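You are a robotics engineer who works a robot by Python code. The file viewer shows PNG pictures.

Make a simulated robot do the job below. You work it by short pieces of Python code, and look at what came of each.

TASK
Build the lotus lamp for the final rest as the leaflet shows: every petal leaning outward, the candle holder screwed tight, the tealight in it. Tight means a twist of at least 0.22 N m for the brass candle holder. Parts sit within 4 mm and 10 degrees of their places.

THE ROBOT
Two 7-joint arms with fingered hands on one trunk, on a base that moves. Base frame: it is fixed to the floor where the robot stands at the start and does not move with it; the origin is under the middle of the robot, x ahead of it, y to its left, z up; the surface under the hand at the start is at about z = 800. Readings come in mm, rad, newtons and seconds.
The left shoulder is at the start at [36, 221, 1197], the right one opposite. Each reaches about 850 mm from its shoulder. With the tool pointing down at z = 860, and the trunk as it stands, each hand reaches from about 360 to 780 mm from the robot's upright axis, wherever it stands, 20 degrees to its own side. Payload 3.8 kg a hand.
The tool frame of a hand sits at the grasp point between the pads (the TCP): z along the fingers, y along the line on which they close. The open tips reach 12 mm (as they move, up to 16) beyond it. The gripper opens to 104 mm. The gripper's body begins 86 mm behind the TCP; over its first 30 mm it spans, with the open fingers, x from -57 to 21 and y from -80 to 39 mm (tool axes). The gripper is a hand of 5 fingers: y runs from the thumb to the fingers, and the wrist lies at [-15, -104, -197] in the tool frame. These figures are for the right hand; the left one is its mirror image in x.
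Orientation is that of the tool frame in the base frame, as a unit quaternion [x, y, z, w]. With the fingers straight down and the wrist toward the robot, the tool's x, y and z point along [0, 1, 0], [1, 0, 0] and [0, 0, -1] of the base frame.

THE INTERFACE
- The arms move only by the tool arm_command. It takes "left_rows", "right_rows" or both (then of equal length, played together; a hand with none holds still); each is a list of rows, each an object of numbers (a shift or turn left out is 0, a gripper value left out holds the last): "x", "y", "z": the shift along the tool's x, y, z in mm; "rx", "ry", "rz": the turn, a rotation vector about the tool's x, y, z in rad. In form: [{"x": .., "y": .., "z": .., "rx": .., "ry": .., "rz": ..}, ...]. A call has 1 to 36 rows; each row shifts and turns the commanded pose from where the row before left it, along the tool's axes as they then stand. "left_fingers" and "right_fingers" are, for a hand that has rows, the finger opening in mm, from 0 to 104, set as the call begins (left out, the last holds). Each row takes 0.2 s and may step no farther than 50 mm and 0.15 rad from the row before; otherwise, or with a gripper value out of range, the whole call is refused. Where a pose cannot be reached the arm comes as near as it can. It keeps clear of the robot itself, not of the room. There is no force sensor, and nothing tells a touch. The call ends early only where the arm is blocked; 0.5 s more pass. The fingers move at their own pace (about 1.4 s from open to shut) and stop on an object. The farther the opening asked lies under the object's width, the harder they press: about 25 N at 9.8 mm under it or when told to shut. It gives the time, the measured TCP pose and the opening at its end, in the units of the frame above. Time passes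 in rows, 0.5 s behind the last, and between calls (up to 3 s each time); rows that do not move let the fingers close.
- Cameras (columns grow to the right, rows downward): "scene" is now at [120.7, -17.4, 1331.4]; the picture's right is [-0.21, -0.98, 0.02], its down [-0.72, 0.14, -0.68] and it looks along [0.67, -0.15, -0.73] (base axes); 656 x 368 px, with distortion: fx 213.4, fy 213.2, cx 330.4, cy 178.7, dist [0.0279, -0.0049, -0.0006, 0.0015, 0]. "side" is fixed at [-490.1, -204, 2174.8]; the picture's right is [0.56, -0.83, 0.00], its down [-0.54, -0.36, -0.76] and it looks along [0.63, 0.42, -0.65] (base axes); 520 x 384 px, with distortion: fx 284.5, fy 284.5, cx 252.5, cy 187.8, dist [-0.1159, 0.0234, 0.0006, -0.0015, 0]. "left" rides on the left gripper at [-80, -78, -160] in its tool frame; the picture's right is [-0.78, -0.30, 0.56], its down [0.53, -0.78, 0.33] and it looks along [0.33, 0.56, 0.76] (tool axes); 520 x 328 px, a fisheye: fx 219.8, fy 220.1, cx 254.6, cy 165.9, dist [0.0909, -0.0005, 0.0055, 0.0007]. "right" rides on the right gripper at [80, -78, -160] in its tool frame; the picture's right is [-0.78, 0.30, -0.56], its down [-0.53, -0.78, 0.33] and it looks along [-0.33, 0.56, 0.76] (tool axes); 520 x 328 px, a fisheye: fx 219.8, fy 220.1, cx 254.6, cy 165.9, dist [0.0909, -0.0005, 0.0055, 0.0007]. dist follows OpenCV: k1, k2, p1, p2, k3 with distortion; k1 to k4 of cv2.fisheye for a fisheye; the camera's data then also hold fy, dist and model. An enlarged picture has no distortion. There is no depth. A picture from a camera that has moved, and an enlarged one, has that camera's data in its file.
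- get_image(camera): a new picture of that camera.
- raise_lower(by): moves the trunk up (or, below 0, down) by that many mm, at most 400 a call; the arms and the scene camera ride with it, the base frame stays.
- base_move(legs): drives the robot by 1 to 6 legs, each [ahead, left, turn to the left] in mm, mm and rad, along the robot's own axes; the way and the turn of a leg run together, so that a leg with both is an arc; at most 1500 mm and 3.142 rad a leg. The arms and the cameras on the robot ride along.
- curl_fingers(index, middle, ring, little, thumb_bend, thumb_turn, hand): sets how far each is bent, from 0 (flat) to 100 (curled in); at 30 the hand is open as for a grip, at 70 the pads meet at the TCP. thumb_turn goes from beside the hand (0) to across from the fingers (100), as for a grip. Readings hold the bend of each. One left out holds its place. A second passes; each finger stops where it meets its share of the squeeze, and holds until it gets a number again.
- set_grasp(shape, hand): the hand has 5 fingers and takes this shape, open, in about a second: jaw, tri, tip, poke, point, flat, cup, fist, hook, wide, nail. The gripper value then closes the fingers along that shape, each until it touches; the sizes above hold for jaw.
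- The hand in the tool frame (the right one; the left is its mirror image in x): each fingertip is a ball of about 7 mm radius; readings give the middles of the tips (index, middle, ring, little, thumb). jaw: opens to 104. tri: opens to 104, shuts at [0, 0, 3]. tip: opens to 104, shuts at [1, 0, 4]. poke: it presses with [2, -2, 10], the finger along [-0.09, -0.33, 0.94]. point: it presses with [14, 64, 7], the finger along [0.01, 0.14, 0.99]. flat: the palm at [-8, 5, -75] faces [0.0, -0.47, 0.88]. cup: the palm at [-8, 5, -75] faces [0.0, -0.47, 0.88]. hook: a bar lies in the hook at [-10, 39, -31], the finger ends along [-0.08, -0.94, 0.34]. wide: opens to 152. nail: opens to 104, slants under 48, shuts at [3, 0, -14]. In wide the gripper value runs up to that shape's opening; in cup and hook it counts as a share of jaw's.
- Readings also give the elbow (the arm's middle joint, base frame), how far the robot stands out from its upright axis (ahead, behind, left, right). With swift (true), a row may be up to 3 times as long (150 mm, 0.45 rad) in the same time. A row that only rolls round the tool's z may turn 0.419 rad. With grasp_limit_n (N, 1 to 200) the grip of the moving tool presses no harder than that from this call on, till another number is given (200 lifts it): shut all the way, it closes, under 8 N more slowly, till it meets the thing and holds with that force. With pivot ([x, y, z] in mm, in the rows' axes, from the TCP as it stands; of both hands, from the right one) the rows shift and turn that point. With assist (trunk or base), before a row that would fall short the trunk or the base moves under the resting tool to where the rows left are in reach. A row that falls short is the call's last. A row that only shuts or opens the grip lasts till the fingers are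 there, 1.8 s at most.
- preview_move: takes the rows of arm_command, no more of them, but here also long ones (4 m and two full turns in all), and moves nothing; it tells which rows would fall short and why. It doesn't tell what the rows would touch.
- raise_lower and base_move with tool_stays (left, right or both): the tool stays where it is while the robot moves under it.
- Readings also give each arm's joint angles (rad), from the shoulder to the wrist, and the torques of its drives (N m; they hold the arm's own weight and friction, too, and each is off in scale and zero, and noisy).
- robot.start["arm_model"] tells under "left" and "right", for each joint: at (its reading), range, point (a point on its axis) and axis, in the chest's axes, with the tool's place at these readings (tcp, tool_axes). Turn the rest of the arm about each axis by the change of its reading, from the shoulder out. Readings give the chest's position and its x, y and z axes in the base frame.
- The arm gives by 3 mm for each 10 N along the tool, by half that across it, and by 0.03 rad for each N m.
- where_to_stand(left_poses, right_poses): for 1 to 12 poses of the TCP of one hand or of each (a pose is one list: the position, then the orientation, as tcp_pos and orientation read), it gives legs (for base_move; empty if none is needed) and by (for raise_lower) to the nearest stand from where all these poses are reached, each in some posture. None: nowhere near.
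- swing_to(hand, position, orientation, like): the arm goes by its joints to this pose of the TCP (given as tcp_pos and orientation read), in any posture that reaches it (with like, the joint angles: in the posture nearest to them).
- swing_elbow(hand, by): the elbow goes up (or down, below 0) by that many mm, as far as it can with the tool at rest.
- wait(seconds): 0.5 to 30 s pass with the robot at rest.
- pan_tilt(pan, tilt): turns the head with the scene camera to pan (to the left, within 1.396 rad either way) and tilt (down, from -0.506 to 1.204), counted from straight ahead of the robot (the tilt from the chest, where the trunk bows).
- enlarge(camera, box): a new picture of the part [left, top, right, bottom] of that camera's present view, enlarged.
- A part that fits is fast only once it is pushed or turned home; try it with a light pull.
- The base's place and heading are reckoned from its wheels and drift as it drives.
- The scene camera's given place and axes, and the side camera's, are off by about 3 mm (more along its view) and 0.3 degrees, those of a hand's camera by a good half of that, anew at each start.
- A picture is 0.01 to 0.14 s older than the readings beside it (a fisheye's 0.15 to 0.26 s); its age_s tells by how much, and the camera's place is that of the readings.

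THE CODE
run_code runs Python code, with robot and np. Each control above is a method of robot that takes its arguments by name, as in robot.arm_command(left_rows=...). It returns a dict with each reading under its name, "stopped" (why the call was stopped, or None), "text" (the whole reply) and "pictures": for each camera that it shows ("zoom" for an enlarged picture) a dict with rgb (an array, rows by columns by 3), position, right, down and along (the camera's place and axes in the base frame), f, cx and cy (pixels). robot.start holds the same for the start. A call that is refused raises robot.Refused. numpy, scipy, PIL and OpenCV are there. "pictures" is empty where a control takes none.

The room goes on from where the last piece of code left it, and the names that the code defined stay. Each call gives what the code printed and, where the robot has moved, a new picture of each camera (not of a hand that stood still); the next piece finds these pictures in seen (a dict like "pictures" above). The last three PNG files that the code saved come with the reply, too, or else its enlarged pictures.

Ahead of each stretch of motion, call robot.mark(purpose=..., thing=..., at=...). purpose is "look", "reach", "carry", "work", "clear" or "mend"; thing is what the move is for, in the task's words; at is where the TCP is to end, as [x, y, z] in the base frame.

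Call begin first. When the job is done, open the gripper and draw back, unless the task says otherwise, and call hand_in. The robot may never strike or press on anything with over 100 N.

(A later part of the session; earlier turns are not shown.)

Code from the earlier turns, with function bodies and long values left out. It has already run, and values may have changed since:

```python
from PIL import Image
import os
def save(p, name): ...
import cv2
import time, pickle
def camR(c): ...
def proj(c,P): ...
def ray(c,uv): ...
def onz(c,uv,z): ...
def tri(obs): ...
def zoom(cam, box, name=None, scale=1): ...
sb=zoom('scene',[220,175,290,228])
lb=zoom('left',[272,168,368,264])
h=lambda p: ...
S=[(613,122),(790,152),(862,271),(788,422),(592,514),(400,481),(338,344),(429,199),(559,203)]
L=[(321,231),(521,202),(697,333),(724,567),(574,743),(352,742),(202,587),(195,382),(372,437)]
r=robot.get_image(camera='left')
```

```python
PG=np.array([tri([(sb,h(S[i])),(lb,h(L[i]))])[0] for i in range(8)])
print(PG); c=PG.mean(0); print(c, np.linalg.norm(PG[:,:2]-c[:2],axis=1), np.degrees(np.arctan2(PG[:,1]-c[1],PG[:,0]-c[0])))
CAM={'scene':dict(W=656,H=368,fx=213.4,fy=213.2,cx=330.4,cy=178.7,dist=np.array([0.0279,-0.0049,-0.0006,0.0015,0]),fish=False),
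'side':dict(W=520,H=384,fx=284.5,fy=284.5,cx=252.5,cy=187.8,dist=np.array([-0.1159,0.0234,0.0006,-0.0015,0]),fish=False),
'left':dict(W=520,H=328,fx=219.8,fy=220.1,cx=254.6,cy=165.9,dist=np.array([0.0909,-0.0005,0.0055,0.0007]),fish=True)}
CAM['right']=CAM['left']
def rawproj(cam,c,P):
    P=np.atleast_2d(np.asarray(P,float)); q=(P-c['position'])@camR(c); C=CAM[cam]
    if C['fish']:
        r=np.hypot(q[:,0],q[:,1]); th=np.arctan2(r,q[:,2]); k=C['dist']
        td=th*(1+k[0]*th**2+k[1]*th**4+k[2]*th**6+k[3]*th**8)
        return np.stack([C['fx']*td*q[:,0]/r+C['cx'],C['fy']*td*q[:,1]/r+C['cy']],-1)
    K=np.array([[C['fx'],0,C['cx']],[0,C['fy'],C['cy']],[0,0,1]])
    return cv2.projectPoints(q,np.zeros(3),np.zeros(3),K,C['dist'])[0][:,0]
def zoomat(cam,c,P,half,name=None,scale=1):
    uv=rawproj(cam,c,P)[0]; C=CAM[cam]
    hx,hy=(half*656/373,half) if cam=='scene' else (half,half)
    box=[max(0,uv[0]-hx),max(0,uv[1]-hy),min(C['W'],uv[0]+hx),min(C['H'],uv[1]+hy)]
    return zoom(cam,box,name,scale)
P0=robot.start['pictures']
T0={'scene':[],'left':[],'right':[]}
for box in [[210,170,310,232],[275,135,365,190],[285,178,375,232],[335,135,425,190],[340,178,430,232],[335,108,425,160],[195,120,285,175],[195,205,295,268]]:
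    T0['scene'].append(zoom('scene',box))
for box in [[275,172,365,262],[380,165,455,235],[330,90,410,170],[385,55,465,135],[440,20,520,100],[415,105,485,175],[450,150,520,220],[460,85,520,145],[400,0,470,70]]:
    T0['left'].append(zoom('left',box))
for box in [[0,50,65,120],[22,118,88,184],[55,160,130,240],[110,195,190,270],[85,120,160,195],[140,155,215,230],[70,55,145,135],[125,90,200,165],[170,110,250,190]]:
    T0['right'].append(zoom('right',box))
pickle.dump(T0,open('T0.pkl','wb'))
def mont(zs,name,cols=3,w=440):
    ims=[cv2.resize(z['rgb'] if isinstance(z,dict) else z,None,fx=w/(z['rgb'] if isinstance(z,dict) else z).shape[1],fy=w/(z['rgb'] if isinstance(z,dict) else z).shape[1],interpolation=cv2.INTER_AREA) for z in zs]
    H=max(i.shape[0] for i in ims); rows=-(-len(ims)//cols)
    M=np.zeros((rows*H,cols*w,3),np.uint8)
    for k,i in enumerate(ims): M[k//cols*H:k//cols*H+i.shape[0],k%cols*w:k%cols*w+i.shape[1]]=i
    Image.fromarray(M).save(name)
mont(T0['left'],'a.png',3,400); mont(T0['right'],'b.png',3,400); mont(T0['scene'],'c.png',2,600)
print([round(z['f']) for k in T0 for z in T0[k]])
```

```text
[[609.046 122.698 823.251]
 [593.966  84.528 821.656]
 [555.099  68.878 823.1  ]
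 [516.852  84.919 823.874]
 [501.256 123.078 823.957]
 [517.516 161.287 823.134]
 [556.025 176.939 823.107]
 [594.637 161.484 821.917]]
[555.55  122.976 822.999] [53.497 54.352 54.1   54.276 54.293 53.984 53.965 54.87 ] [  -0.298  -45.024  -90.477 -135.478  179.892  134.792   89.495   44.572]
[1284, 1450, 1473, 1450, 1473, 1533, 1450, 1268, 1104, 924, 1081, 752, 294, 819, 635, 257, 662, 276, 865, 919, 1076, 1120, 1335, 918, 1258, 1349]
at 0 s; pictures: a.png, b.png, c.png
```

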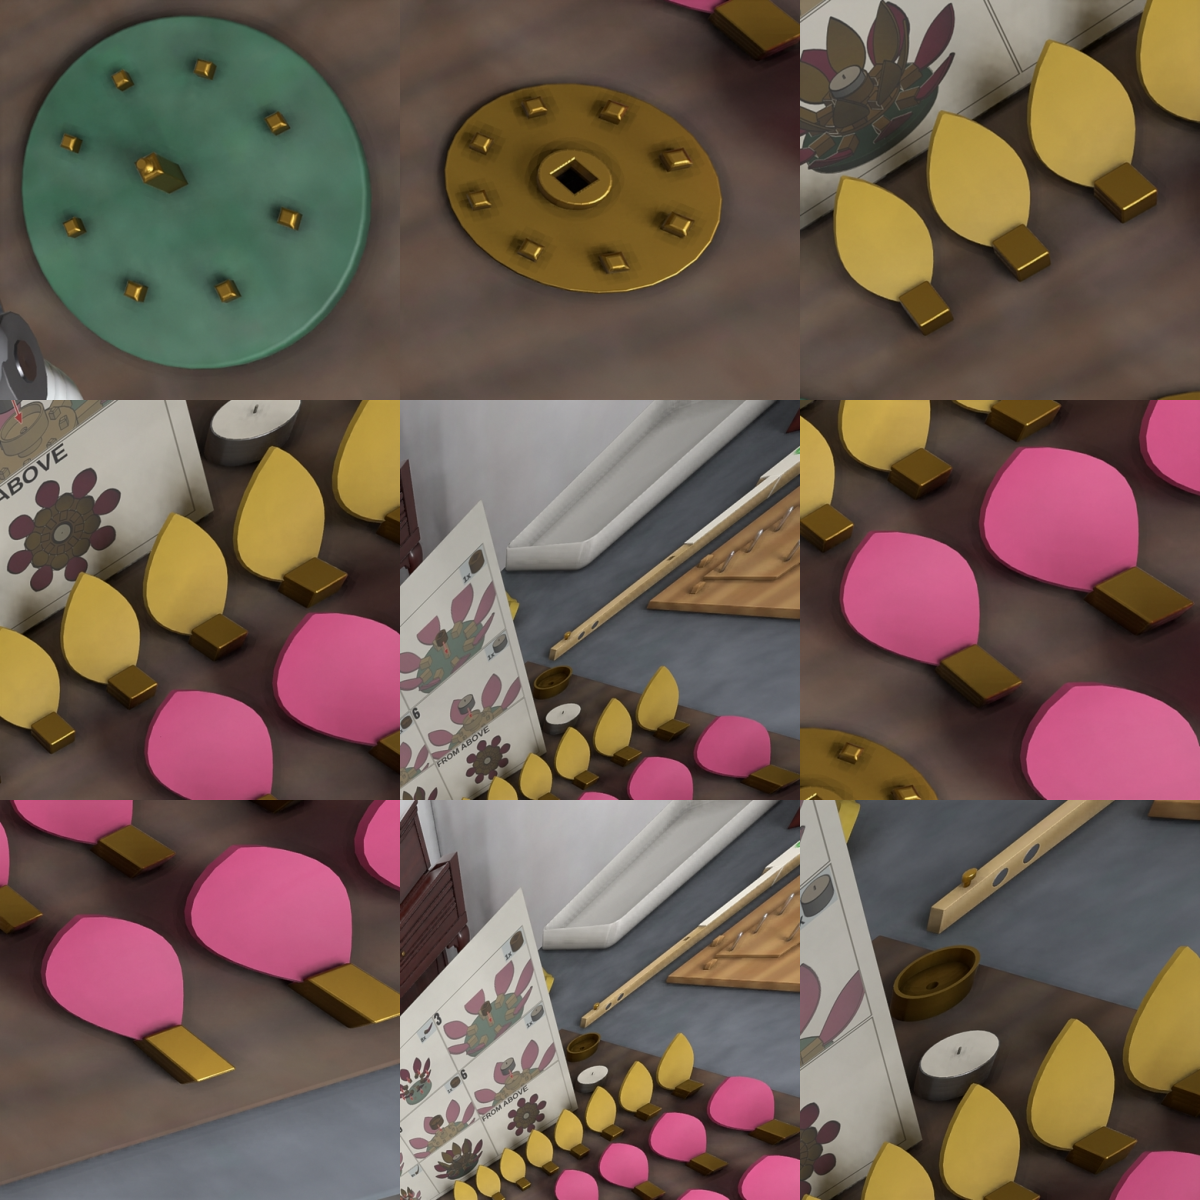

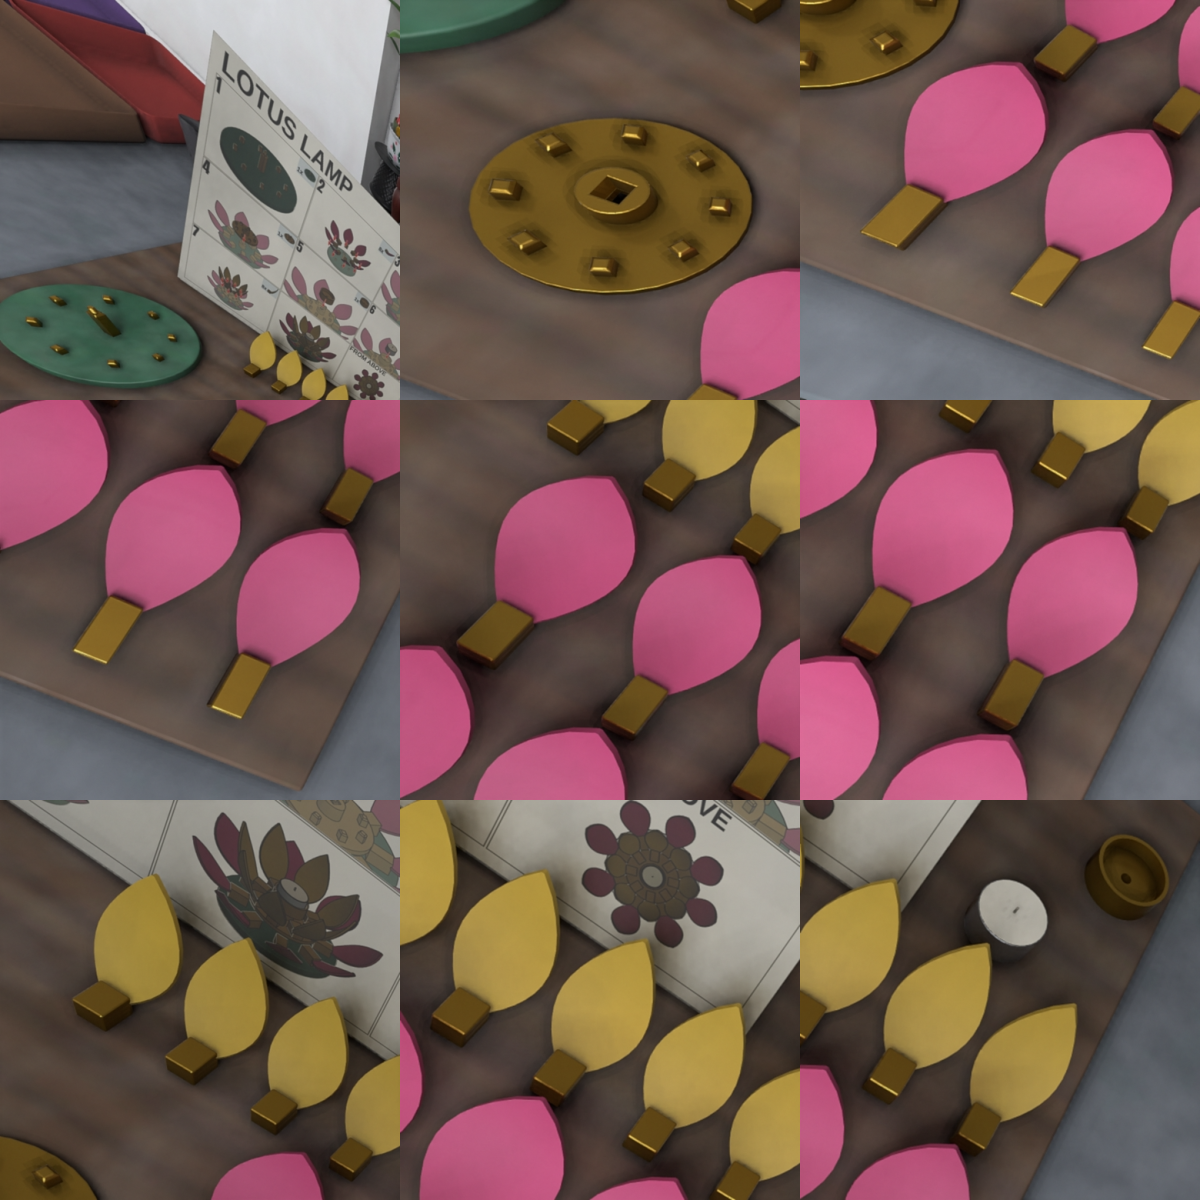

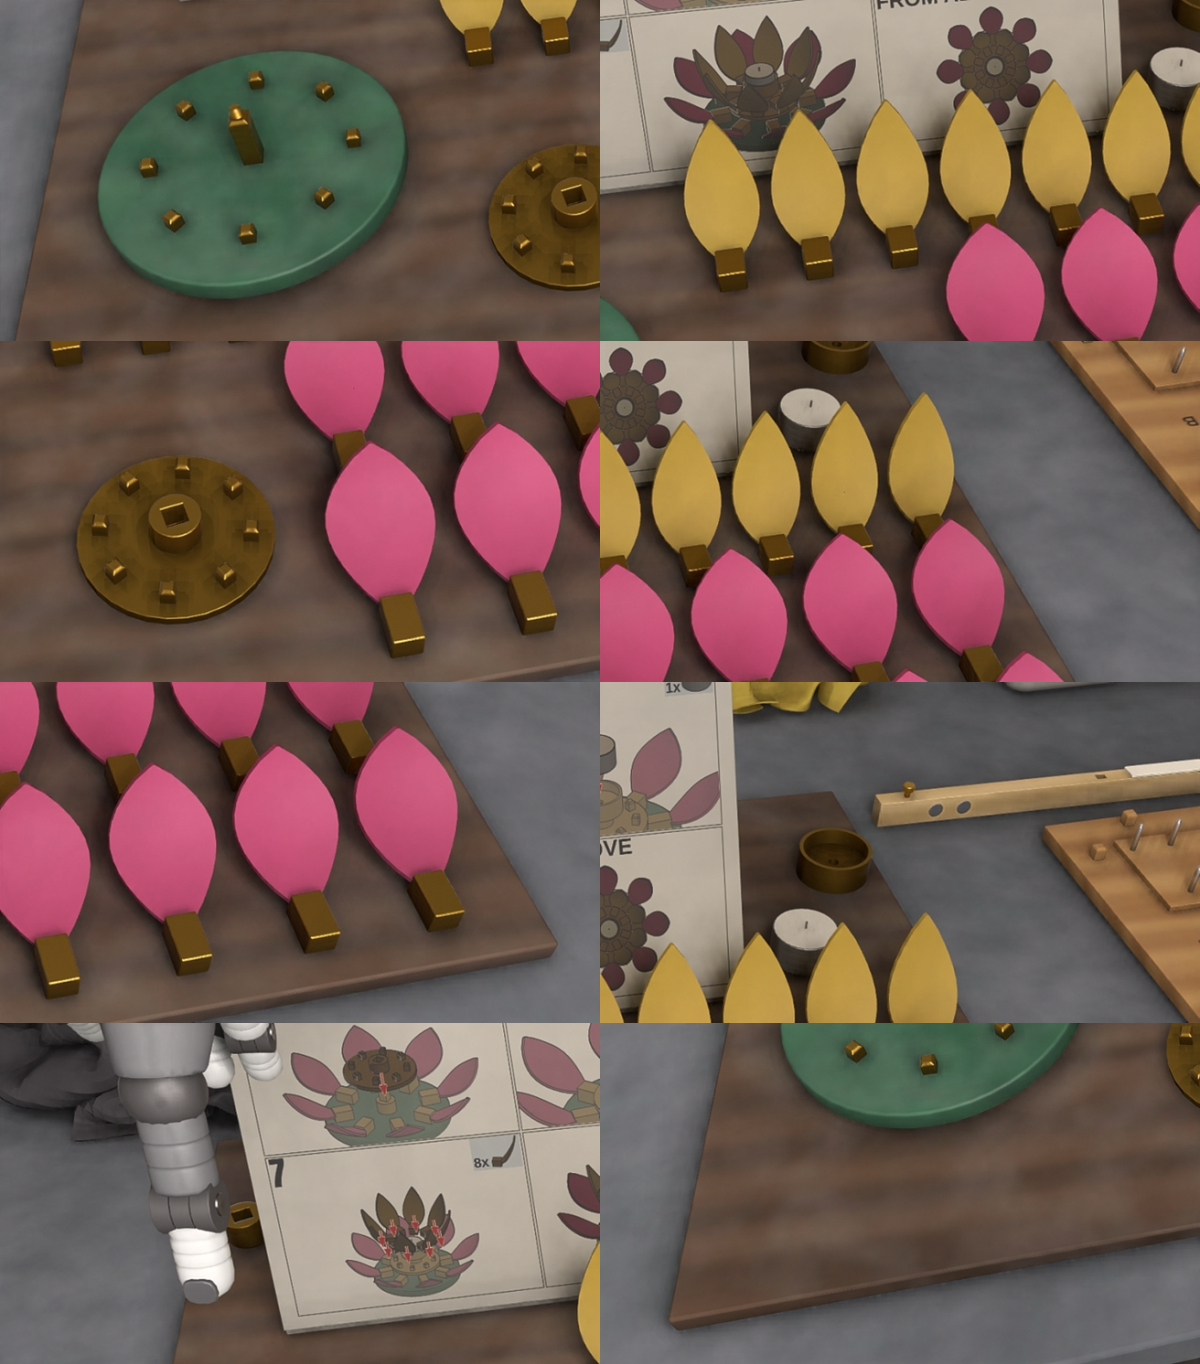

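```python
def rect(z,ctr,half,res=0.25,U=(0,-1,0),V=(-1,0,0)):
    # plane picture: columns along U, rows along V
    hx,hy=(half,half) if np.isscalar(half) else half
    a=np.arange(-hx,hx+1e-6,res); b=np.arange(-hy,hy+1e-6,res)
    P=np.asarray(ctr,float)+a[None,:,None]*np.asarray(U,float)+b[:,None,None]*np.asarray(V,float)
    zs=z if isinstance(z,list) else [z]
    out=np.zeros(P.shape,np.uint8)
    for z in sorted(zs,key=lambda z:z['f']):
        uv=proj(z,P).astype(np.float32); H,W=z['rgb'].shape[:2]
        ok=(uv[...,0]>0)&(uv[...,0]<W-1)&(uv[...,1]>0)&(uv[...,1]<H-1)&(((P-z['position'])@z['along'])>0)
        im=cv2.remap(z['rgb'],uv[...,0],uv[...,1],cv2.INTER_CUBIC); out[ok]=im[ok]
    return out
def gam(im,g=0.6): return (255*(im/255.)**g).astype(np.uint8)
def grid(im,ctr,half,res,step=10):
    hx,hy=(half,half) if np.isscalar(half) else half
    im=im.copy(); ov=im.copy()
    for y in np.arange(np.ceil((ctr[1]-hx)/step)*step,ctr[1]+hx,step):
        u=int(round((ctr[1]+hx-y)/res)); cv2.line(ov,(u,0),(u,im.shape[0]),(0,255,255),1); cv2.putText(im,'%d'%y,(u+2,12),0,0.4,(255,255,255),1);cv2.putText(ov,'%d'%y,(u+2,12),0,0.4,(255,255,255),1)
    for x in np.arange(np.ceil((ctr[0]-hy)/step)*step,ctr[0]+hy,step):
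        v=int(round((ctr[0]+hy-x)/res)); cv2.line(ov,(0,v),(im.shape[1],v),(0,255,255),1); cv2.putText(im,'%d'%x,(2,v-2),0,0.4,(255,255,255),1);cv2.putText(ov,'%d'%x,(2,v-2),0,0.4,(255,255,255),1)
    return cv2.addWeighted(im,0.7,ov,0.3,0)
ctr=[610,-30,815]; half=(290,200)
Image.fromarray(grid(gam(rect(T0['scene'],ctr,half,0.45),.8),ctr,half,0.45,50)).save('a.png')
Image.fromarray(grid(gam(rect(T0['right'],ctr,half,0.45),.8),ctr,half,0.45,50)).save('b.png')
```

```text
at 0 s; pictures: a.png, b.png
```

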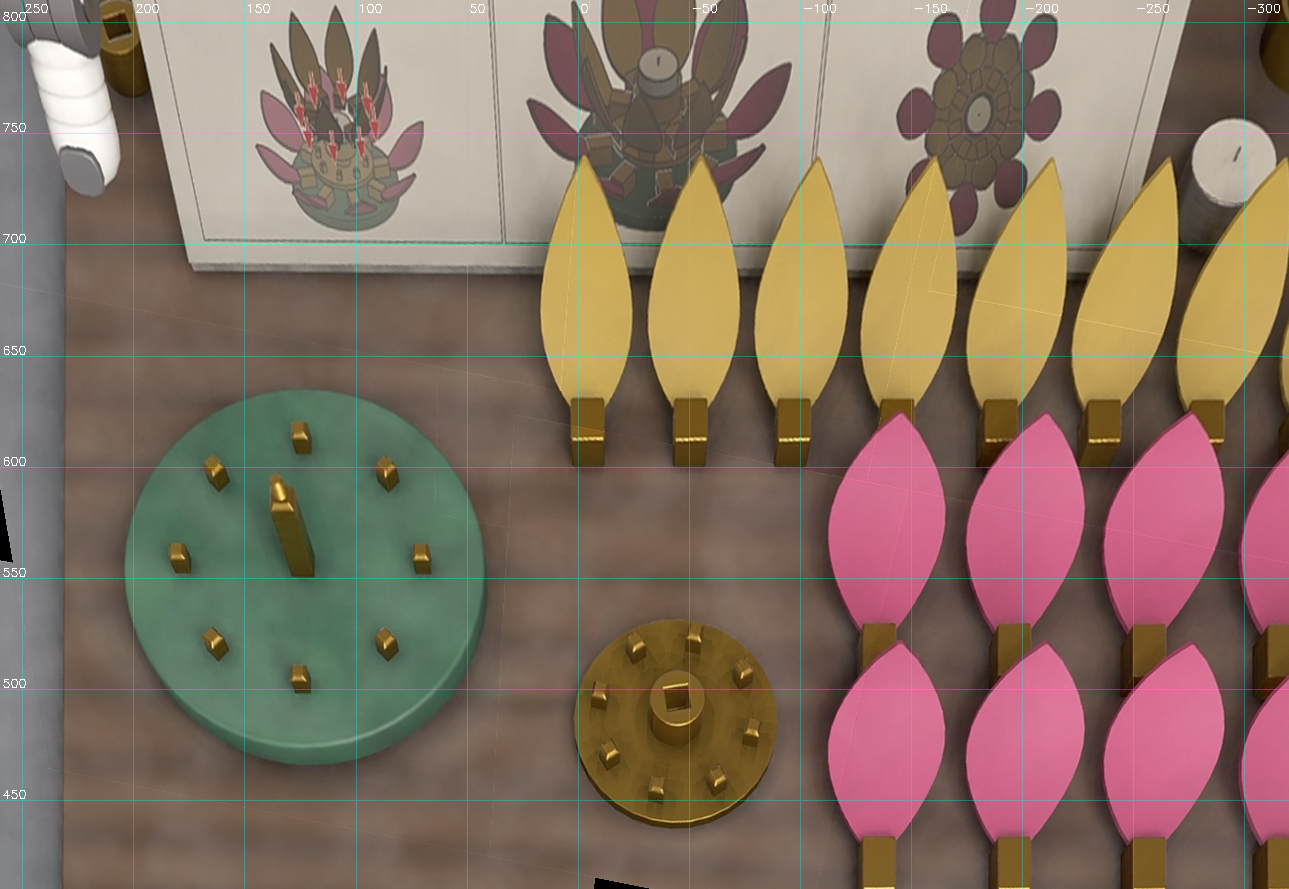

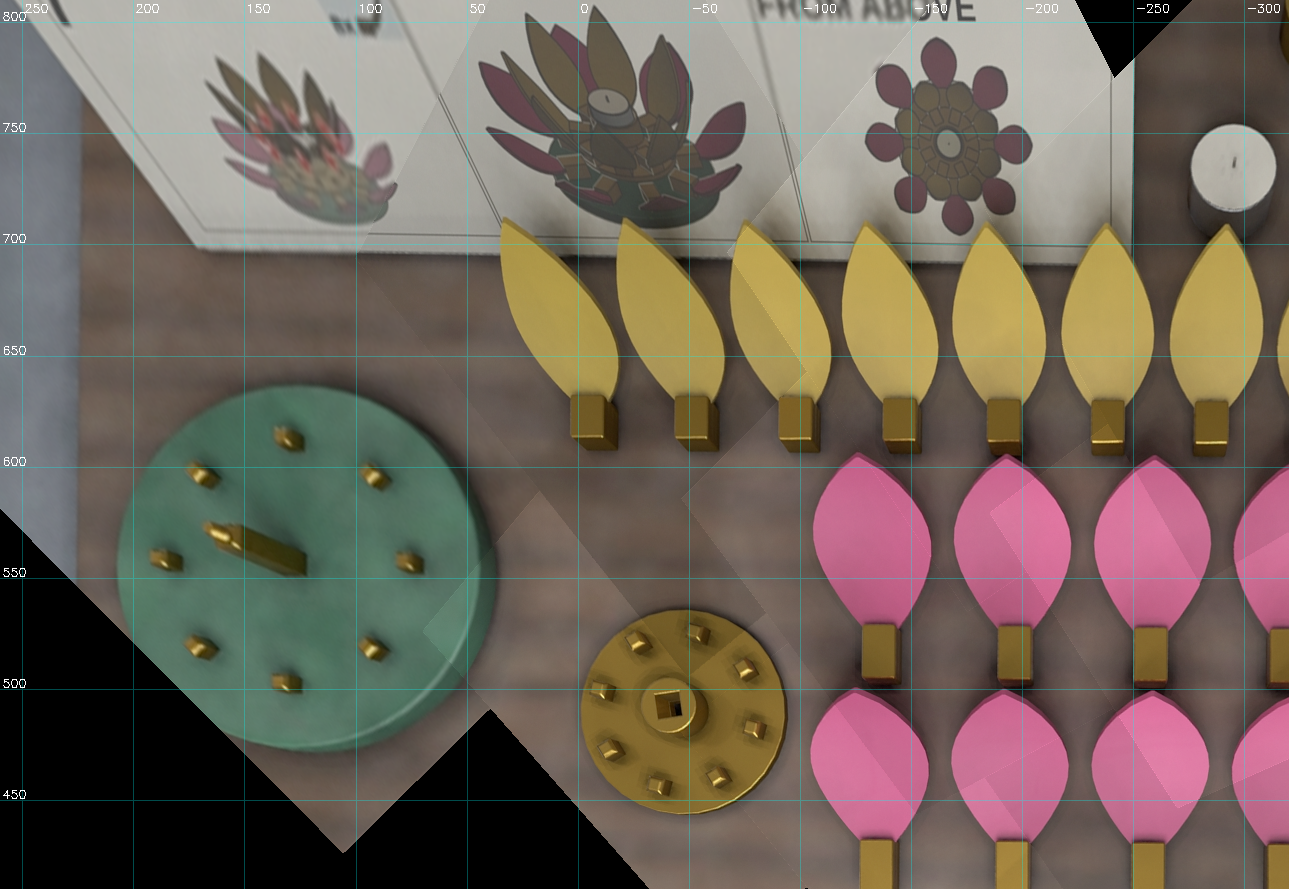

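```python
a=zoom('scene',[299,75,319,87]); b=zoom('scene',[262,134,282,146])
c=zoomat('left',P0['left'],[556,123,835],22); d=zoomat('scene',P0['scene'],[556,123,835],16)
e=zoom('left',[255,100,325,160]); f_=zoom('left',[300,35,370,105])
print([z['f'] for z in (a,b,c,d,e,f_)])
mont([gam(z['rgb'],.7) for z in (a,b,d)],'a.png',2,656)
mont([gam(z['rgb'],.7) for z in (c,f_)],'b.png',2,656)
g=zoom('scene',[283,135,328,170]); 
mont([gam(g['rgb'],.7)],'c.png',1,1200)
```

```text
[3409.2, 3409.2, 1939.8, 2490.3, 1555.0, 1241.6]
at 0 s; pictures: a.png, b.png, c.png
```

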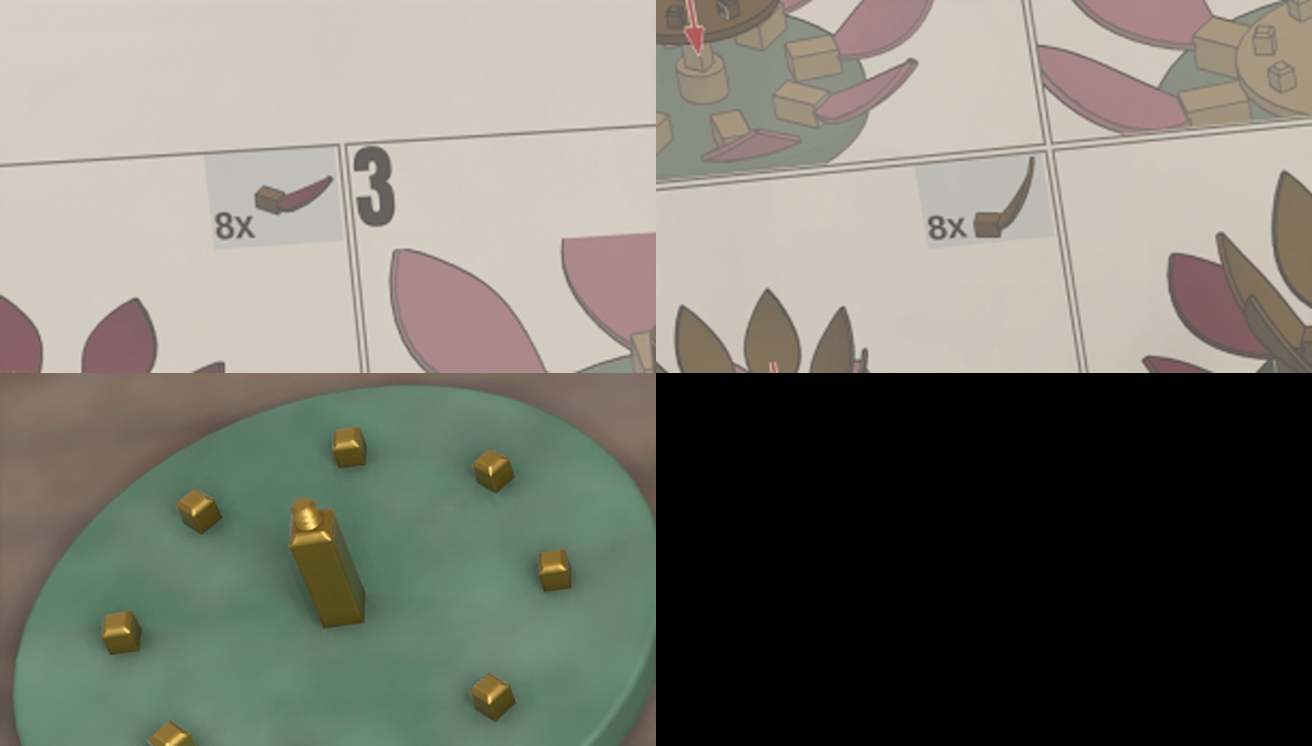

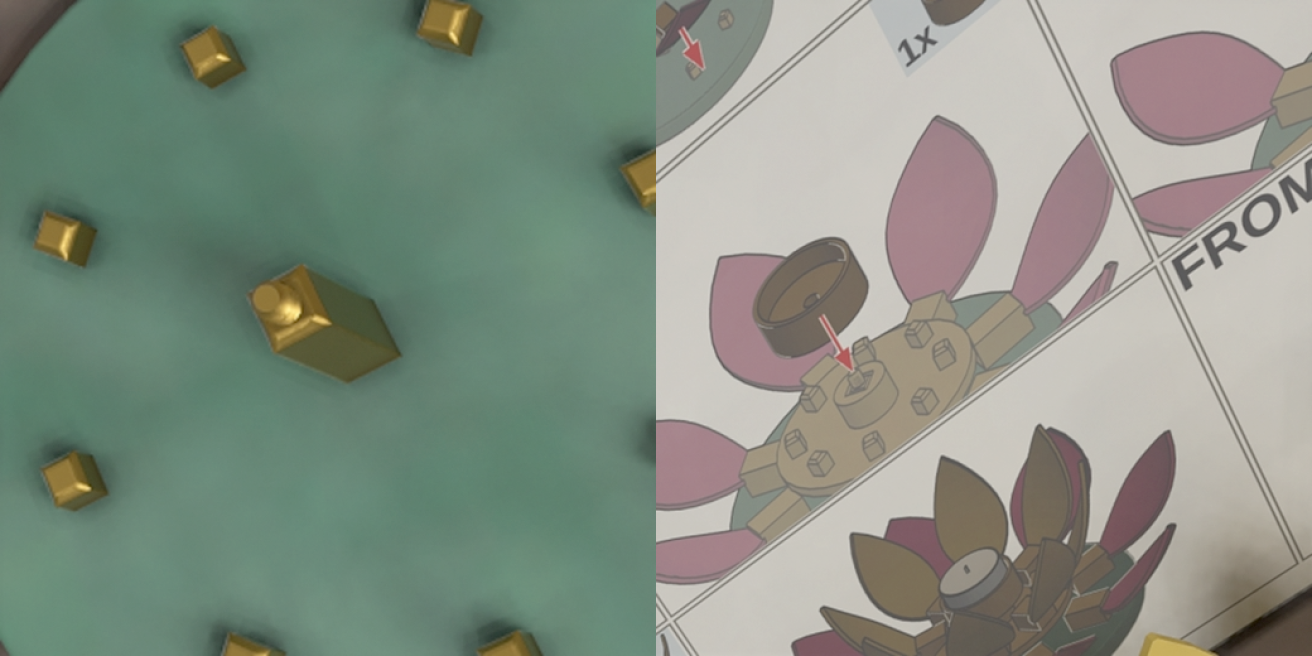

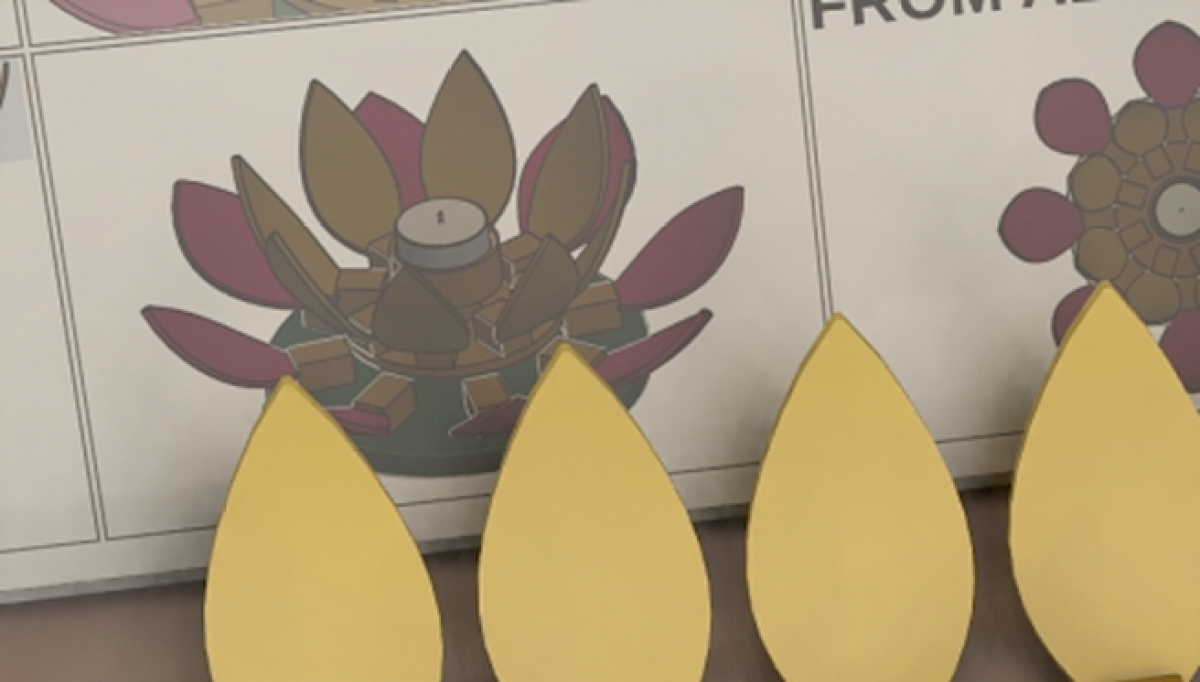

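```python
src = r'''
import numpy as np, cv2
from scipy.spatial import ConvexHull
from scipy.spatial.transform import Rotation as Rot
from scipy.optimize import least_squares
from scipy.ndimage import gaussian_filter1d
from PIL import Image
def camR(c):
    if 'R' not in c:
        M=np.array([c['right'],c['down'],c['along']],float).T
        U,_,Vt=np.linalg.svd(M); c['R']=U@Vt
    return c['R']
def corr(c,d):
    "camera with the mount error d (mm, deg; camera axes)"
    R=camR(c); o=dict(c); o['position']=c['position']+R@np.asarray(d[:3]); o['R']=R@Rot.from_rotvec(np.radians(d[3:6])).as_matrix(); o['along']=o['R'][:,2]
    return o
def proj(c,P):
    q=(np.asarray(P,float)-c['position'])@camR(c)
    return np.stack([c['f']*q[...,0]/q[...,2]+c['cx'], c['f']*q[...,1]/q[...,2]+c['cy']],-1)
def depth(c,P): return (np.asarray(P,float)-c['position'])@camR(c)[:,2]
def Rz(a):
    a=np.radians(a); return np.array([[np.cos(a),-np.sin(a),0],[np.sin(a),np.cos(a),0],[0,0,1.]])
def Rx(a): return Rot.from_rotvec([np.radians(a),0,0]).as_matrix()
def Ry(a): return Rot.from_rotvec([0,np.radians(a),0]).as_matrix()
def TT(R=None,p=(0,0,0)):
    T=np.eye(4); T[:3,3]=p
    if R is not None: T[:3,:3]=R
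    return T
def ap(T,P): return np.asarray(P,float)@T[:3,:3].T+T[:3,3]
def pose6(v):
    "x y z yaw pitch(about y) roll(about x)"
    v=list(v)+[0]*(6-len(v)); return TT(Rz(v[3])@Ry(v[4])@Rx(v[5]),v[:3])
def un6(T):
    e=Rot.from_matrix(T[:3,:3]).as_euler('ZYX',degrees=True); return np.r_[T[:3,3],e]
def sq(hx,hy,z,cx=0): return np.array([[cx+hx,hy,z],[cx-hx,hy,z],[cx-hx,-hy,z],[cx+hx,-hy,z]],float)
def ring(r,z,n=48):
    a=np.arange(n)*2*np.pi/n; return np.stack([r*np.cos(a),r*np.sin(a),np.full(n,z*1.)],1)
def prim(V,cls,r=0.,kind='cvx',name='',use=True,step=1.5): return dict(V=V,cls=cls,r=r,kind=kind,name=name,use=use,step=step)
def xf(T,prs,**kw): return [dict(p,V=ap(T,p['V']),**kw) for p in prs]
NS=25
def leafgeo(g):
    s=np.linspace(0,1,NS); a=np.radians(g['a0']+g['a1']*s+g.get('a2',0)*s*s); am=(a[1:]+a[:-1])/2; ds=g['L']/(NS-1)
    u=g['u0']+np.r_[0,np.cumsum(np.cos(am))*ds]; z=g['z0']+np.r_[0,np.cumsum(np.sin(am))*ds]
    from scipy.interpolate import CubicSpline
    w=CubicSpline(np.linspace(0,1,len(g['w'])),g['w'])(s)
    return u,z,a,w
def petal(g,cls):
    r=g.get('r',0.7); hx,hy=g['fl']/2-r,g['fw']/2-r
    foot=np.r_[sq(hx,hy,r),sq(hx,hy,g['fh']-r)]
    u,z,a,w=leafgeo(g); t=g['t']/2; V=[]
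    for sy in (1,-1):
        for sn in (1,-1): V.append(np.stack([u-sn*t*np.sin(a),sy*w,z+sn*t*np.cos(a)],1))
    return [prim(foot,'brass',r,name='foot',step=1.0),prim(np.concatenate(V),cls,0,'leaf',name='leaf',step=2)]
def peg(w,h,wt,c): return np.r_[sq(w/2,w/2,0),sq(w/2,w/2,h-c),sq(wt/2,wt/2,h)]
def tris(p):
    V=p['V']
    if p['kind']=='cvx': return V[ConvexHull(V,qhull_options='QJ').simplices]
    if p['kind']=='leaf':
        A=(V[:NS]+V[NS:2*NS])/2; B=(V[2*NS:3*NS]+V[3*NS:])/2; i=np.arange(0,NS-2,2)
        return np.r_[np.stack([A[i],B[i],A[i+2]],1),np.stack([B[i],B[i+2],A[i+2]],1)]
    return np.zeros((0,3,3))
def samples(c,p):
    "i, j, lambda, outward image normal"
    V=p['V']; 
    if depth(c,V).min()<20: return None
    uv=proj(c,V); E=[]
    if p['kind']=='cvx':
        hv=ConvexHull(uv).vertices
        E=[(a,b,1) for a,b in zip(hv,np.roll(hv,-1))]
    elif p['kind'] in('loop','hole'):
        n=len(V); ar=np.sum(uv[:,0]*np.roll(uv[:,1],-1)-uv[:,1]*np.roll(uv[:,0],-1))
        E=[(a,(a+1)%n,np.sign(ar)) for a in range(n)]
    else:
        for side in (0,1):
            o=side*2*NS; q=(1-side)*2*NS
            for k in range(NS-1):
                t=uv[o+k+1]-uv[o+k]; n=np.array([t[1],-t[0]])/(np.linalg.norm(t)+1e-9)
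                d=uv[o+k]+uv[o+k+1]-uv[q+k]-uv[q+k+1]; sg=np.sign(n@d)
                if abs(n@d)<0.15*np.linalg.norm(d): continue
                lo=(uv[o+NS+k]-uv[o+k])@n*sg>0
                E.append((o+lo*NS+k,o+lo*NS+k+1,sg))
    out=[]
    for a,b,sg in E:
        t=uv[b]-uv[a]; l=np.linalg.norm(t)
        if l<1.5: continue
        n=sg*np.array([t[1],-t[0]])/l; L=np.linalg.norm(V[b]-V[a]); m=max(1,int(min(L/p['step'],l/3)))
        for la in (np.arange(m)+.5)/m: out.append((a,b,la,n[0],n[1]))
    return np.array(out) if out else None
def occluded(C,P,T,eps=0.8):
    if len(T)==0 or len(P)==0: return np.zeros(len(P),bool)
    D=P-C; L=np.linalg.norm(D,axis=1); D=D/L[:,None]
    e1=T[:,1]-T[:,0]; e2=T[:,2]-T[:,0]; s=C-T[:,0]; q=np.cross(s,e1); N=np.cross(e2,e1); Uv=np.cross(e2,s)
    a=D@N.T; a[np.abs(a)<1e-9]=1e-9
    u=(D@Uv.T)/a; v=(D@q.T)/a; t=np.sum(e2*q,1)[None]/a
    return ((u>=0)&(v>=0)&(u+v<=1)&(t>0)&(t<L[:,None]-eps)).any(1)
def sg(x): return 1/(1+np.exp(-np.clip(x,-30,30)))
def classes(c):
    if 'cl' in c: return c['cl']
    im=cv2.GaussianBlur(c['rgb'].astype(np.float32)/255,(0,0),0.7); h=cv2.cvtColor(im,cv2.COLOR_RGB2HSV); H,S,V=h[...,0],h[...,1],h[...,2]
    hd=lambda h0:np.abs((H-h0+180)%360-180)
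    yel=sg((20-hd(42))/3)
    cl={'brass':yel*np.maximum(sg((S-.6)/.04)*sg((.52-V)/.03),sg((S-.72)/.03)),'gold':yel*sg((S-.55)/.05),'yellow':yel*sg((S-.42)/.04)*sg((V-.38)/.04),
        'pink':sg((16-hd(335))/3)*sg((S-.35)/.05)*sg((V-.24)/.03),'green':sg((55-hd(145))/6)*sg((S-.12)/.03),'white':sg((.2-S)/.04)*sg((V-.5)/.05),'grey':sg((.2-S)/.04),'any':np.ones_like(S)}
    c['cl']={k:v.astype(np.float32) for k,v in cl.items()}; c['g']=np.sqrt(np.clip(c['rgb'].astype(np.float32)/255,0,1)); return c['cl']
def match(c,prs,rng_mm,trs=None,thr=0.02):
    cl=classes(c); H,W=c['rgb'].shape[:2]; out=[]
    if trs is None: trs=[tris(p) for p in prs]
    bb=[]
    for p in prs:
        uv=proj(c,p['V']); bb.append(np.r_[uv.min(0),uv.max(0)] if depth(c,p['V']).min()>10 else np.array([9e9,9e9,-9e9,-9e9]))
    for k,p in enumerate(prs):
        b=bb[k]
        if not p['use'] or b[2]<0 or b[3]<0 or b[0]>W or b[1]>H: continue
        s=samples(c,p)
        if s is None: continue
        i,j,la,n=s[:,0].astype(int),s[:,1].astype(int),s[:,2:3],s[:,3:5]
        P=p['V'][i]*(1-la)+p['V'][j]*la; sc=c['f']/depth(c,P); uv=proj(c,P)+n*(p['r']*sc)[:,None]
        R=max(2.,rng_mm*sc.mean()); ok=(uv[:,0]>6)&(uv[:,0]<W-7)&(uv[:,1]>6)&(uv[:,1]<H-7)
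        T=[trs[m] for m,o in enumerate(bb) if m!=k and o[0]<b[2] and o[2]>b[0] and o[1]<b[3] and o[3]>b[1] and len(trs[m])]
        if T and ok.any():
            T=np.concatenate(T); Rc=camR(c); off=(n@Rc[:,:2].T)
            Pq=P+off*p['r']
            for e in (-0.3,0.9): ok[ok]&=~occluded(c['position'],(Pq+off*e)[ok],T)
        if not ok.any(): continue
        i,j,la,n,uv,sc=i[ok],j[ok],la[ok],n[ok],uv[ok],sc[ok]
        t=np.arange(-np.ceil(R)-6,np.ceil(R)+6.01,.5); tg=np.stack([-n[:,1],n[:,0]],1); pg=0; pc=0
        for w in (-1.5,0,1.5):
            X=(uv[:,None]+t[None,:,None]*n[:,None]+w*tg[:,None]).astype(np.float32)
            pg=pg+cv2.remap(c['g'],X[...,0],X[...,1],cv2.INTER_LINEAR,borderMode=cv2.BORDER_REPLICATE)/3
            pc=pc+cv2.remap(cl[p['cls']],X[...,0],X[...,1],cv2.INTER_LINEAR,borderMode=cv2.BORDER_REPLICATE)/3
        G=np.linalg.norm(gaussian_filter1d(pg,1.6,axis=1,order=1),axis=2)*2
        ins=sum(np.roll(pc,q,1) for q in range(3,9))/6; ous=sum(np.roll(pc,-q,1) for q in range(3,9))/6
        if p['kind']=='hole': ins,ous=ous,ins
        cs=np.clip(ins-ous,0,1) if p['cls']!='any' else np.ones_like(ins)
        if p.get('same'): cs=ins
        pk=(G>=np.roll(G,1,1))&(G>np.roll(G,-1,1))
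        Sx=np.sqrt(G)*cs*pk*(np.abs(t)<=R)*np.exp(-.5*(t/(1.2*R))**2)
        m=Sx.argmax(1).clip(1,len(t)-2); ar=np.arange(len(m)); good=(Sx[ar,m]>0)&(cs[ar,m]>0.35)&(G[ar,m]>thr*0.5)
        a,b_,c_=G[ar,m-1],G[ar,m],G[ar,m+1]; dt=t[m]+.5*.5*(a-c_)/np.minimum(a-2*b_+c_,-1e-9)
        tgt=uv+n*dt[:,None]
        if good.any(): out.append(dict(k=k,i=i[good],j=j[good],la=la[good],n=n[good],uv=tgt[good],sc=sc[good]))
    return out
def resid(c,prs,ms):
    r=[]
    for m in ms:
        p=prs[m['k']]; P=p['V'][m['i']]*(1-m['la'])+p['V'][m['j']]*m['la']
        r.append(np.sum((proj(c,P)-m['uv'])*m['n'],1)/m['sc']+p['r'])
    return np.concatenate(r) if r else np.zeros(0)
def fit(build,views,x0,sig,rngs=(3,2,1.2,.8,.6),prior=None,w=4.,verbose=False,nfev=8):
    "build(x)->(list of prims per view or shared, cameras); residuals in mm"
    x=np.array(x0,float); sig=np.array(sig,float); prior=np.array(x0 if prior is None else prior,float)
    for rg in rngs:
        prs,cs=build(x); memo={}
        M=[]
        for c,p,v in zip(cs,prs,views):
            classes(v); c['cl']=v['cl']; c['g']=v['g']
            if id(p) not in memo: memo[id(p)]=[tris(q) for q in p]
            M.append(match(c,p,rg,memo[id(p)]))
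        fs=max(0.15,rg/4)
        def rr(x):
            prs,cs=build(x); return np.concatenate([resid(c,p,m) for c,p,m in zip(cs,prs,M)])
        r0=rr(x); J=np.stack([(rr(x+np.eye(len(x))[k]*sig[k]*1e-3)-r0)/1e-3 for k in range(len(x))],1)
        d=np.zeros(len(x)); z0=(x-prior)/sig
        for it in range(12):
            r=r0+J@d; W=1/(1+(r/fs)**2)/(0.2**2)/w
            A=J.T@(J*W[:,None])+np.eye(len(x)); d=-np.linalg.solve(A,J.T@(W*r0)+z0)
        x=x+d*sig; r=rr(x)
        if verbose: print(rg,len(r),'mad %.3f'%np.median(np.abs(r)))
    return dict(x=x,sd=np.sqrt(np.diag(np.linalg.inv(A)))*sig,n=len(r),mad=float(np.median(np.abs(r))) if len(r) else 9,M=M)
def draw(c,prs,ms=None,scale=1.,g=0.7):
    im=(255*(c['rgb']/255.)**g).astype(np.uint8)
    if scale!=1: im=cv2.resize(im,None,fx=scale,fy=scale,interpolation=cv2.INTER_CUBIC)
    im=np.ascontiguousarray(im); P2=lambda u:tuple(int(v) for v in np.round(np.clip((u+.5)*scale-.5,-3e4,3e4)*16))
    for p in prs:
        s=samples(c,p)
        if s is None: continue
        i,j,la,n=s[:,0].astype(int),s[:,1].astype(int),s[:,2:3],s[:,3:5]
        P=p['V'][i]*(1-la)+p['V'][j]*la; uv=proj(c,P)+n*(p['r']*c['f']/depth(c,P))[:,None]
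        for u,nn in zip(uv,n):
            t=np.array([-nn[1],nn[0]])*1.2/scale; cv2.line(im,P2(u-t),P2(u+t),p.get('col',(0,255,255)),1,cv2.LINE_AA,4)
    for m in ms or []:
        for u in m['uv']: cv2.circle(im,P2(u),8,(255,0,0),-1,cv2.LINE_AA,4)
    return im
'''
open('vis.py','w').write(src); exec(src)
# rough triangulation of leaf tips from the rectified pictures
def fromrect(u,v): return np.array([810-v*.45,260-u*.45,815.])
def tri2(a,b):
    A=np.zeros((3,3)); B=np.zeros(3)
    for C,P in ((P0['scene']['position'],fromrect(*a)),(P0['right']['position'],fromrect(*b))):
        d=(P-C)/np.linalg.norm(P-C); M=np.eye(3)-np.outer(d,d); A+=M; B+=M@C
    return np.linalg.solve(A,B)
print('ytip',tri2((584,156),(503,220)),tri2((817,157),(745,223)))
print('ptip',tri2((901,411),(858,455)),tri2((901,643),(856,690)))
print('yfoot',tri2((571,399),(570,394)),tri2((604,465),(618,450)))
print('pfoot',tri2((861,624),(862,625)),tri2((861,838),(860,839)))
print('hub',tri2((677,697),(668,705)),'tea',tri2((1234,160),(1233,167)))
print('dpeg',tri2((599,690),(601,689)),tri2((752,727),(755,727)))
```

```text
ytip [668.104  -4.311 875.26 ] [668.537 -97.448 873.877]
ptip [ 587.571 -136.089  853.156] [ 490.443 -135.716  854.084]
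yfoot [632.659   3.534 813.715] [613.626 -11.49  801.504]
pfoot [ 529.002 -127.647  814.901] [ 432.368 -127.249  815.899]
hub [491.024 -44.162 822.515] tea [ 733.267 -293.974  818.154]
dpeg [500.367  -9.615 813.636] [483.451 -78.853 813.561]
at 0 s; pictures: none, as the robot has not moved
```

```python
class PS:
    def __init__(s): s.n=[]; s.x=[]; s.s=[]; s.ix={}
    def add(s,name,val,sig):
        v=np.atleast_1d(np.array(val,float)); sg_=np.broadcast_to(sig,v.shape)
        s.ix[name]=(len(s.x),len(v),np.isscalar(val)); s.x+=list(v); s.s+=list(sg_)
    def get(s,x): return {k:(x[a] if sc else x[a:a+n]) for k,(a,n,sc) in s.ix.items()}
def sub(d,pre): return {k[len(pre):]:v for k,v in d.items() if k.startswith(pre)}
def base_model(g):
    # origin: middle of the top face
    prs=[prim(np.r_[ring(g['R']-1.5,-1.5,64),ring(g['R']-1.5,-g['H']+1.5,64)],'green',1.5,name='base',step=5)]
    pg=peg(g['pw'],g['ph'],g['pt'],g['pc'])
    for k in range(8): prs.append(prim(ap(TT(Rz(45*k))@TT(None,[g['pr'],0,0]),pg),'gold',name='peg%d'%k,step=.8))
    prs.append(prim(peg(g['sw'],g['sh'],g['st'],g['sc']),'gold',name='post',step=1.2))
    prs.append(prim(np.r_[ring(g['tr'],g['sh'],16),ring(g['tr'],g['th']-g['tc'],16),ring(g['tt'],g['th'],16)],'gold',name='stud',step=.8))
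    return prs
def disc_model(g):
    # origin: middle of the underside, x along the square hole
    prs=[prim(np.r_[ring(g['R'],0,48),ring(g['R'],g['H'],48)],'gold',name='disc',step=3)]
    pg=peg(g['pw'],g['ph'],g['pt'],g['pc'])
    for k in range(8): prs.append(dict(prim(ap(TT(Rz(45*k+22.5))@TT(None,[g['pr'],0,g['H']]),pg),'any',name='dpeg%d'%k,step=.8)))
    prs.append(prim(np.r_[ring(g['hr'],g['H'],32),ring(g['hr'],g['hh'],32)],'any',name='hub',step=1.5))
    prs.append(prim(sq(g['hw']/2,g['hw']/2,g['hh']+.9),'any',kind='hole',name='hole',step=.8)); prs[-1]['V'][:,2]=g['hh']
    return prs
ps=PS()
for cam,s in (('scene',1.),('left',.6),('right',.6)): ps.add('c_'+cam,np.zeros(6),np.array([2,2,3,.2,.2,.2])*s)
ps.add('zt',801.5,2)
for k,v in dict(R=81,H=13.5,pw=7,ph=8,pt=4,pc=2,pr=54,sw=10,sh=35,st=7,sc=2,tr=3,th=42,tc=2,tt=2).items(): ps.add('b_'+k,v,1.5)
ps.add('B',[555.5,123,-.3],2)
for k,v in dict(R=45,H=4,pw=7,ph=8,pt=4,pc=2,pr=35.5,hr=12,hh=20,hw=10.6).items(): ps.add('d_'+k,v,1.5)
ps.add('D',[491,-44,9],2)
for k,v,s in (('fl',23,2),('fw',15,1),('fh',14,2),('u0',11,.3),('z0',7,4),('L',83,4),('a0',20,6),('a1',28,10),('t',3,1),('w',[6,16,23,25,22,14,.7],2)): ps.add('p_'+k,v,s)
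for k,v,s in (('fl',18.5,2),('fw',15,1),('fh',13,2),('u0',9,.3),('z0',7,4),('L',82,4),('a0',42,6),('a1',28,10),('t',3,1),('w',[6,14,19,19.5,16,10,.7],2)): ps.add('y_'+k,v,s)
for i in range(8):
    ps.add('P%d'%i,[420.5+97*(i//4),-135-61*(i%4),0],[2,2,1])
    ps.add('Y%d'%i,[622.5,-4-46.6*i,0],[2,2,1])
views=[z for k in T0 for z in T0[k] if z['f']>600]
for v in views: camR(v)
def world0(d):
    zt=d['zt']; B=d['B']; D=d['D']
    prs=xf(pose6([B[0],B[1],zt+d['b_H'],B[2]]),base_model(sub(d,'b_')))+xf(pose6([D[0],D[1],zt,D[2]]),disc_model(sub(d,'d_')))
    pm=petal(sub(d,'p_'),'pink'); ym=petal(sub(d,'y_'),'yellow')
    for i in range(8):
        for nm,m in (('P',pm),('Y',ym)):
            q=d[nm+str(i)]; prs+=xf(pose6([q[0],q[1],zt,q[2]]),m)
    return prs
def build0(x):
    d=ps.get(x); prs=world0(d); return [prs]*len(views),[corr(v,d['c_'+v['cam']]) for v in views]
t=time.time(); F=fit(build0,views,ps.x,ps.s,rngs=(4,3,2),verbose=True); print(time.time()-t)
d=ps.get(F['x']); sd=ps.get(F['sd'])
for k in d: print(k,np.round(d[k],2),end='; ')
prs,cs=build0(F['x'])
mont([draw(cs[i],prs[i],F['M'][i]) for i in (0,1,2,4)],'a.png',2,656)
mont([draw(cs[i],prs[i],F['M'][i]) for i in (8,9,10,12,15,16)],'b.png',3,520)
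```

```text
4 8544 mad 0.198
3 10229 mad 0.184
2 10199 mad 0.161
12.593535661697388
c_scene [-2.95  2.12 -2.38  0.28  0.25  0.13]; c_left [-0.55  0.41  1.2  -0.05 -0.    0.01]; c_right [ 0.9  -0.28  1.79  0.21 -0.15 -0.16]; zt 802.92; b_R 80.71; b_H 15.68; b_pw 6.8; b_ph 8.38; b_pt 5.65; b_pc 1.92; b_pr 53.8; b_sw 9.77; b_sh 33.35; b_st 9.43; b_sc 1.94; b_tr 5.07; b_th 40.97; b_tc 6.27; b_tt 3.02; B [554.39 123.35  -0.35]; d_R 46.55; d_H 4.65; d_pw 6.57; d_ph 9.06; d_pt 5.68; d_pc 2.67; d_pr 35.56; d_hr 12.03; d_hh 19.15; d_hw 10.73; D [492.12 -43.9    8.57]; p_fl 22.91; p_fw 14.75; p_fh 14.24; p_u0 10.97; p_z0 9.22; p_L 76.2; p_a0 18.85; p_a1 31.46; p_t 3.25; p_w [ 7.57 16.86 23.03 25.27 21.78 12.77 -4.22]; y_fl 19.1; y_fw 14.98; y_fh 14.05; y_u0 8.84; y_z0 9.72; y_L 75.25; y_a0 44.65; y_a1 30.21; y_t 0.61; y_w [ 8.09 16.32 19.7  18.81 14.86  9.06  0.31]; P0 [ 421.83 -134.8    -0.52]; Y0 [622.81  -4.33  -0.21]; P1 [ 421.44 -195.54   -0.7 ]; Y1 [622.52 -50.96  -0.26]; P2 [ 421.15 -256.5    -0.64]; Y2 [622.25 -97.6   -0.25]; P3 [ 420.71 -317.43   -0.55]; Y3 [ 621.95 -144.19   -0.47]; P4 [ 518.41 -135.43   -0.5 ]; Y4 [ 621.68 -190.83   -0.54]; P5 [ 517.88 -196.12   -0.74]; Y5 [ 621.37 -237.71   -0.26]; P6 [ 517.45 -257.21   -0.6 ]; Y6 [ 621.17 -284.36   -0.33]; P7 [ 517.12 -318.5     0.03]; Y7 [ 620.89 -331.11   -0.11];
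at 0 s; pictures: a.png, b.png
```

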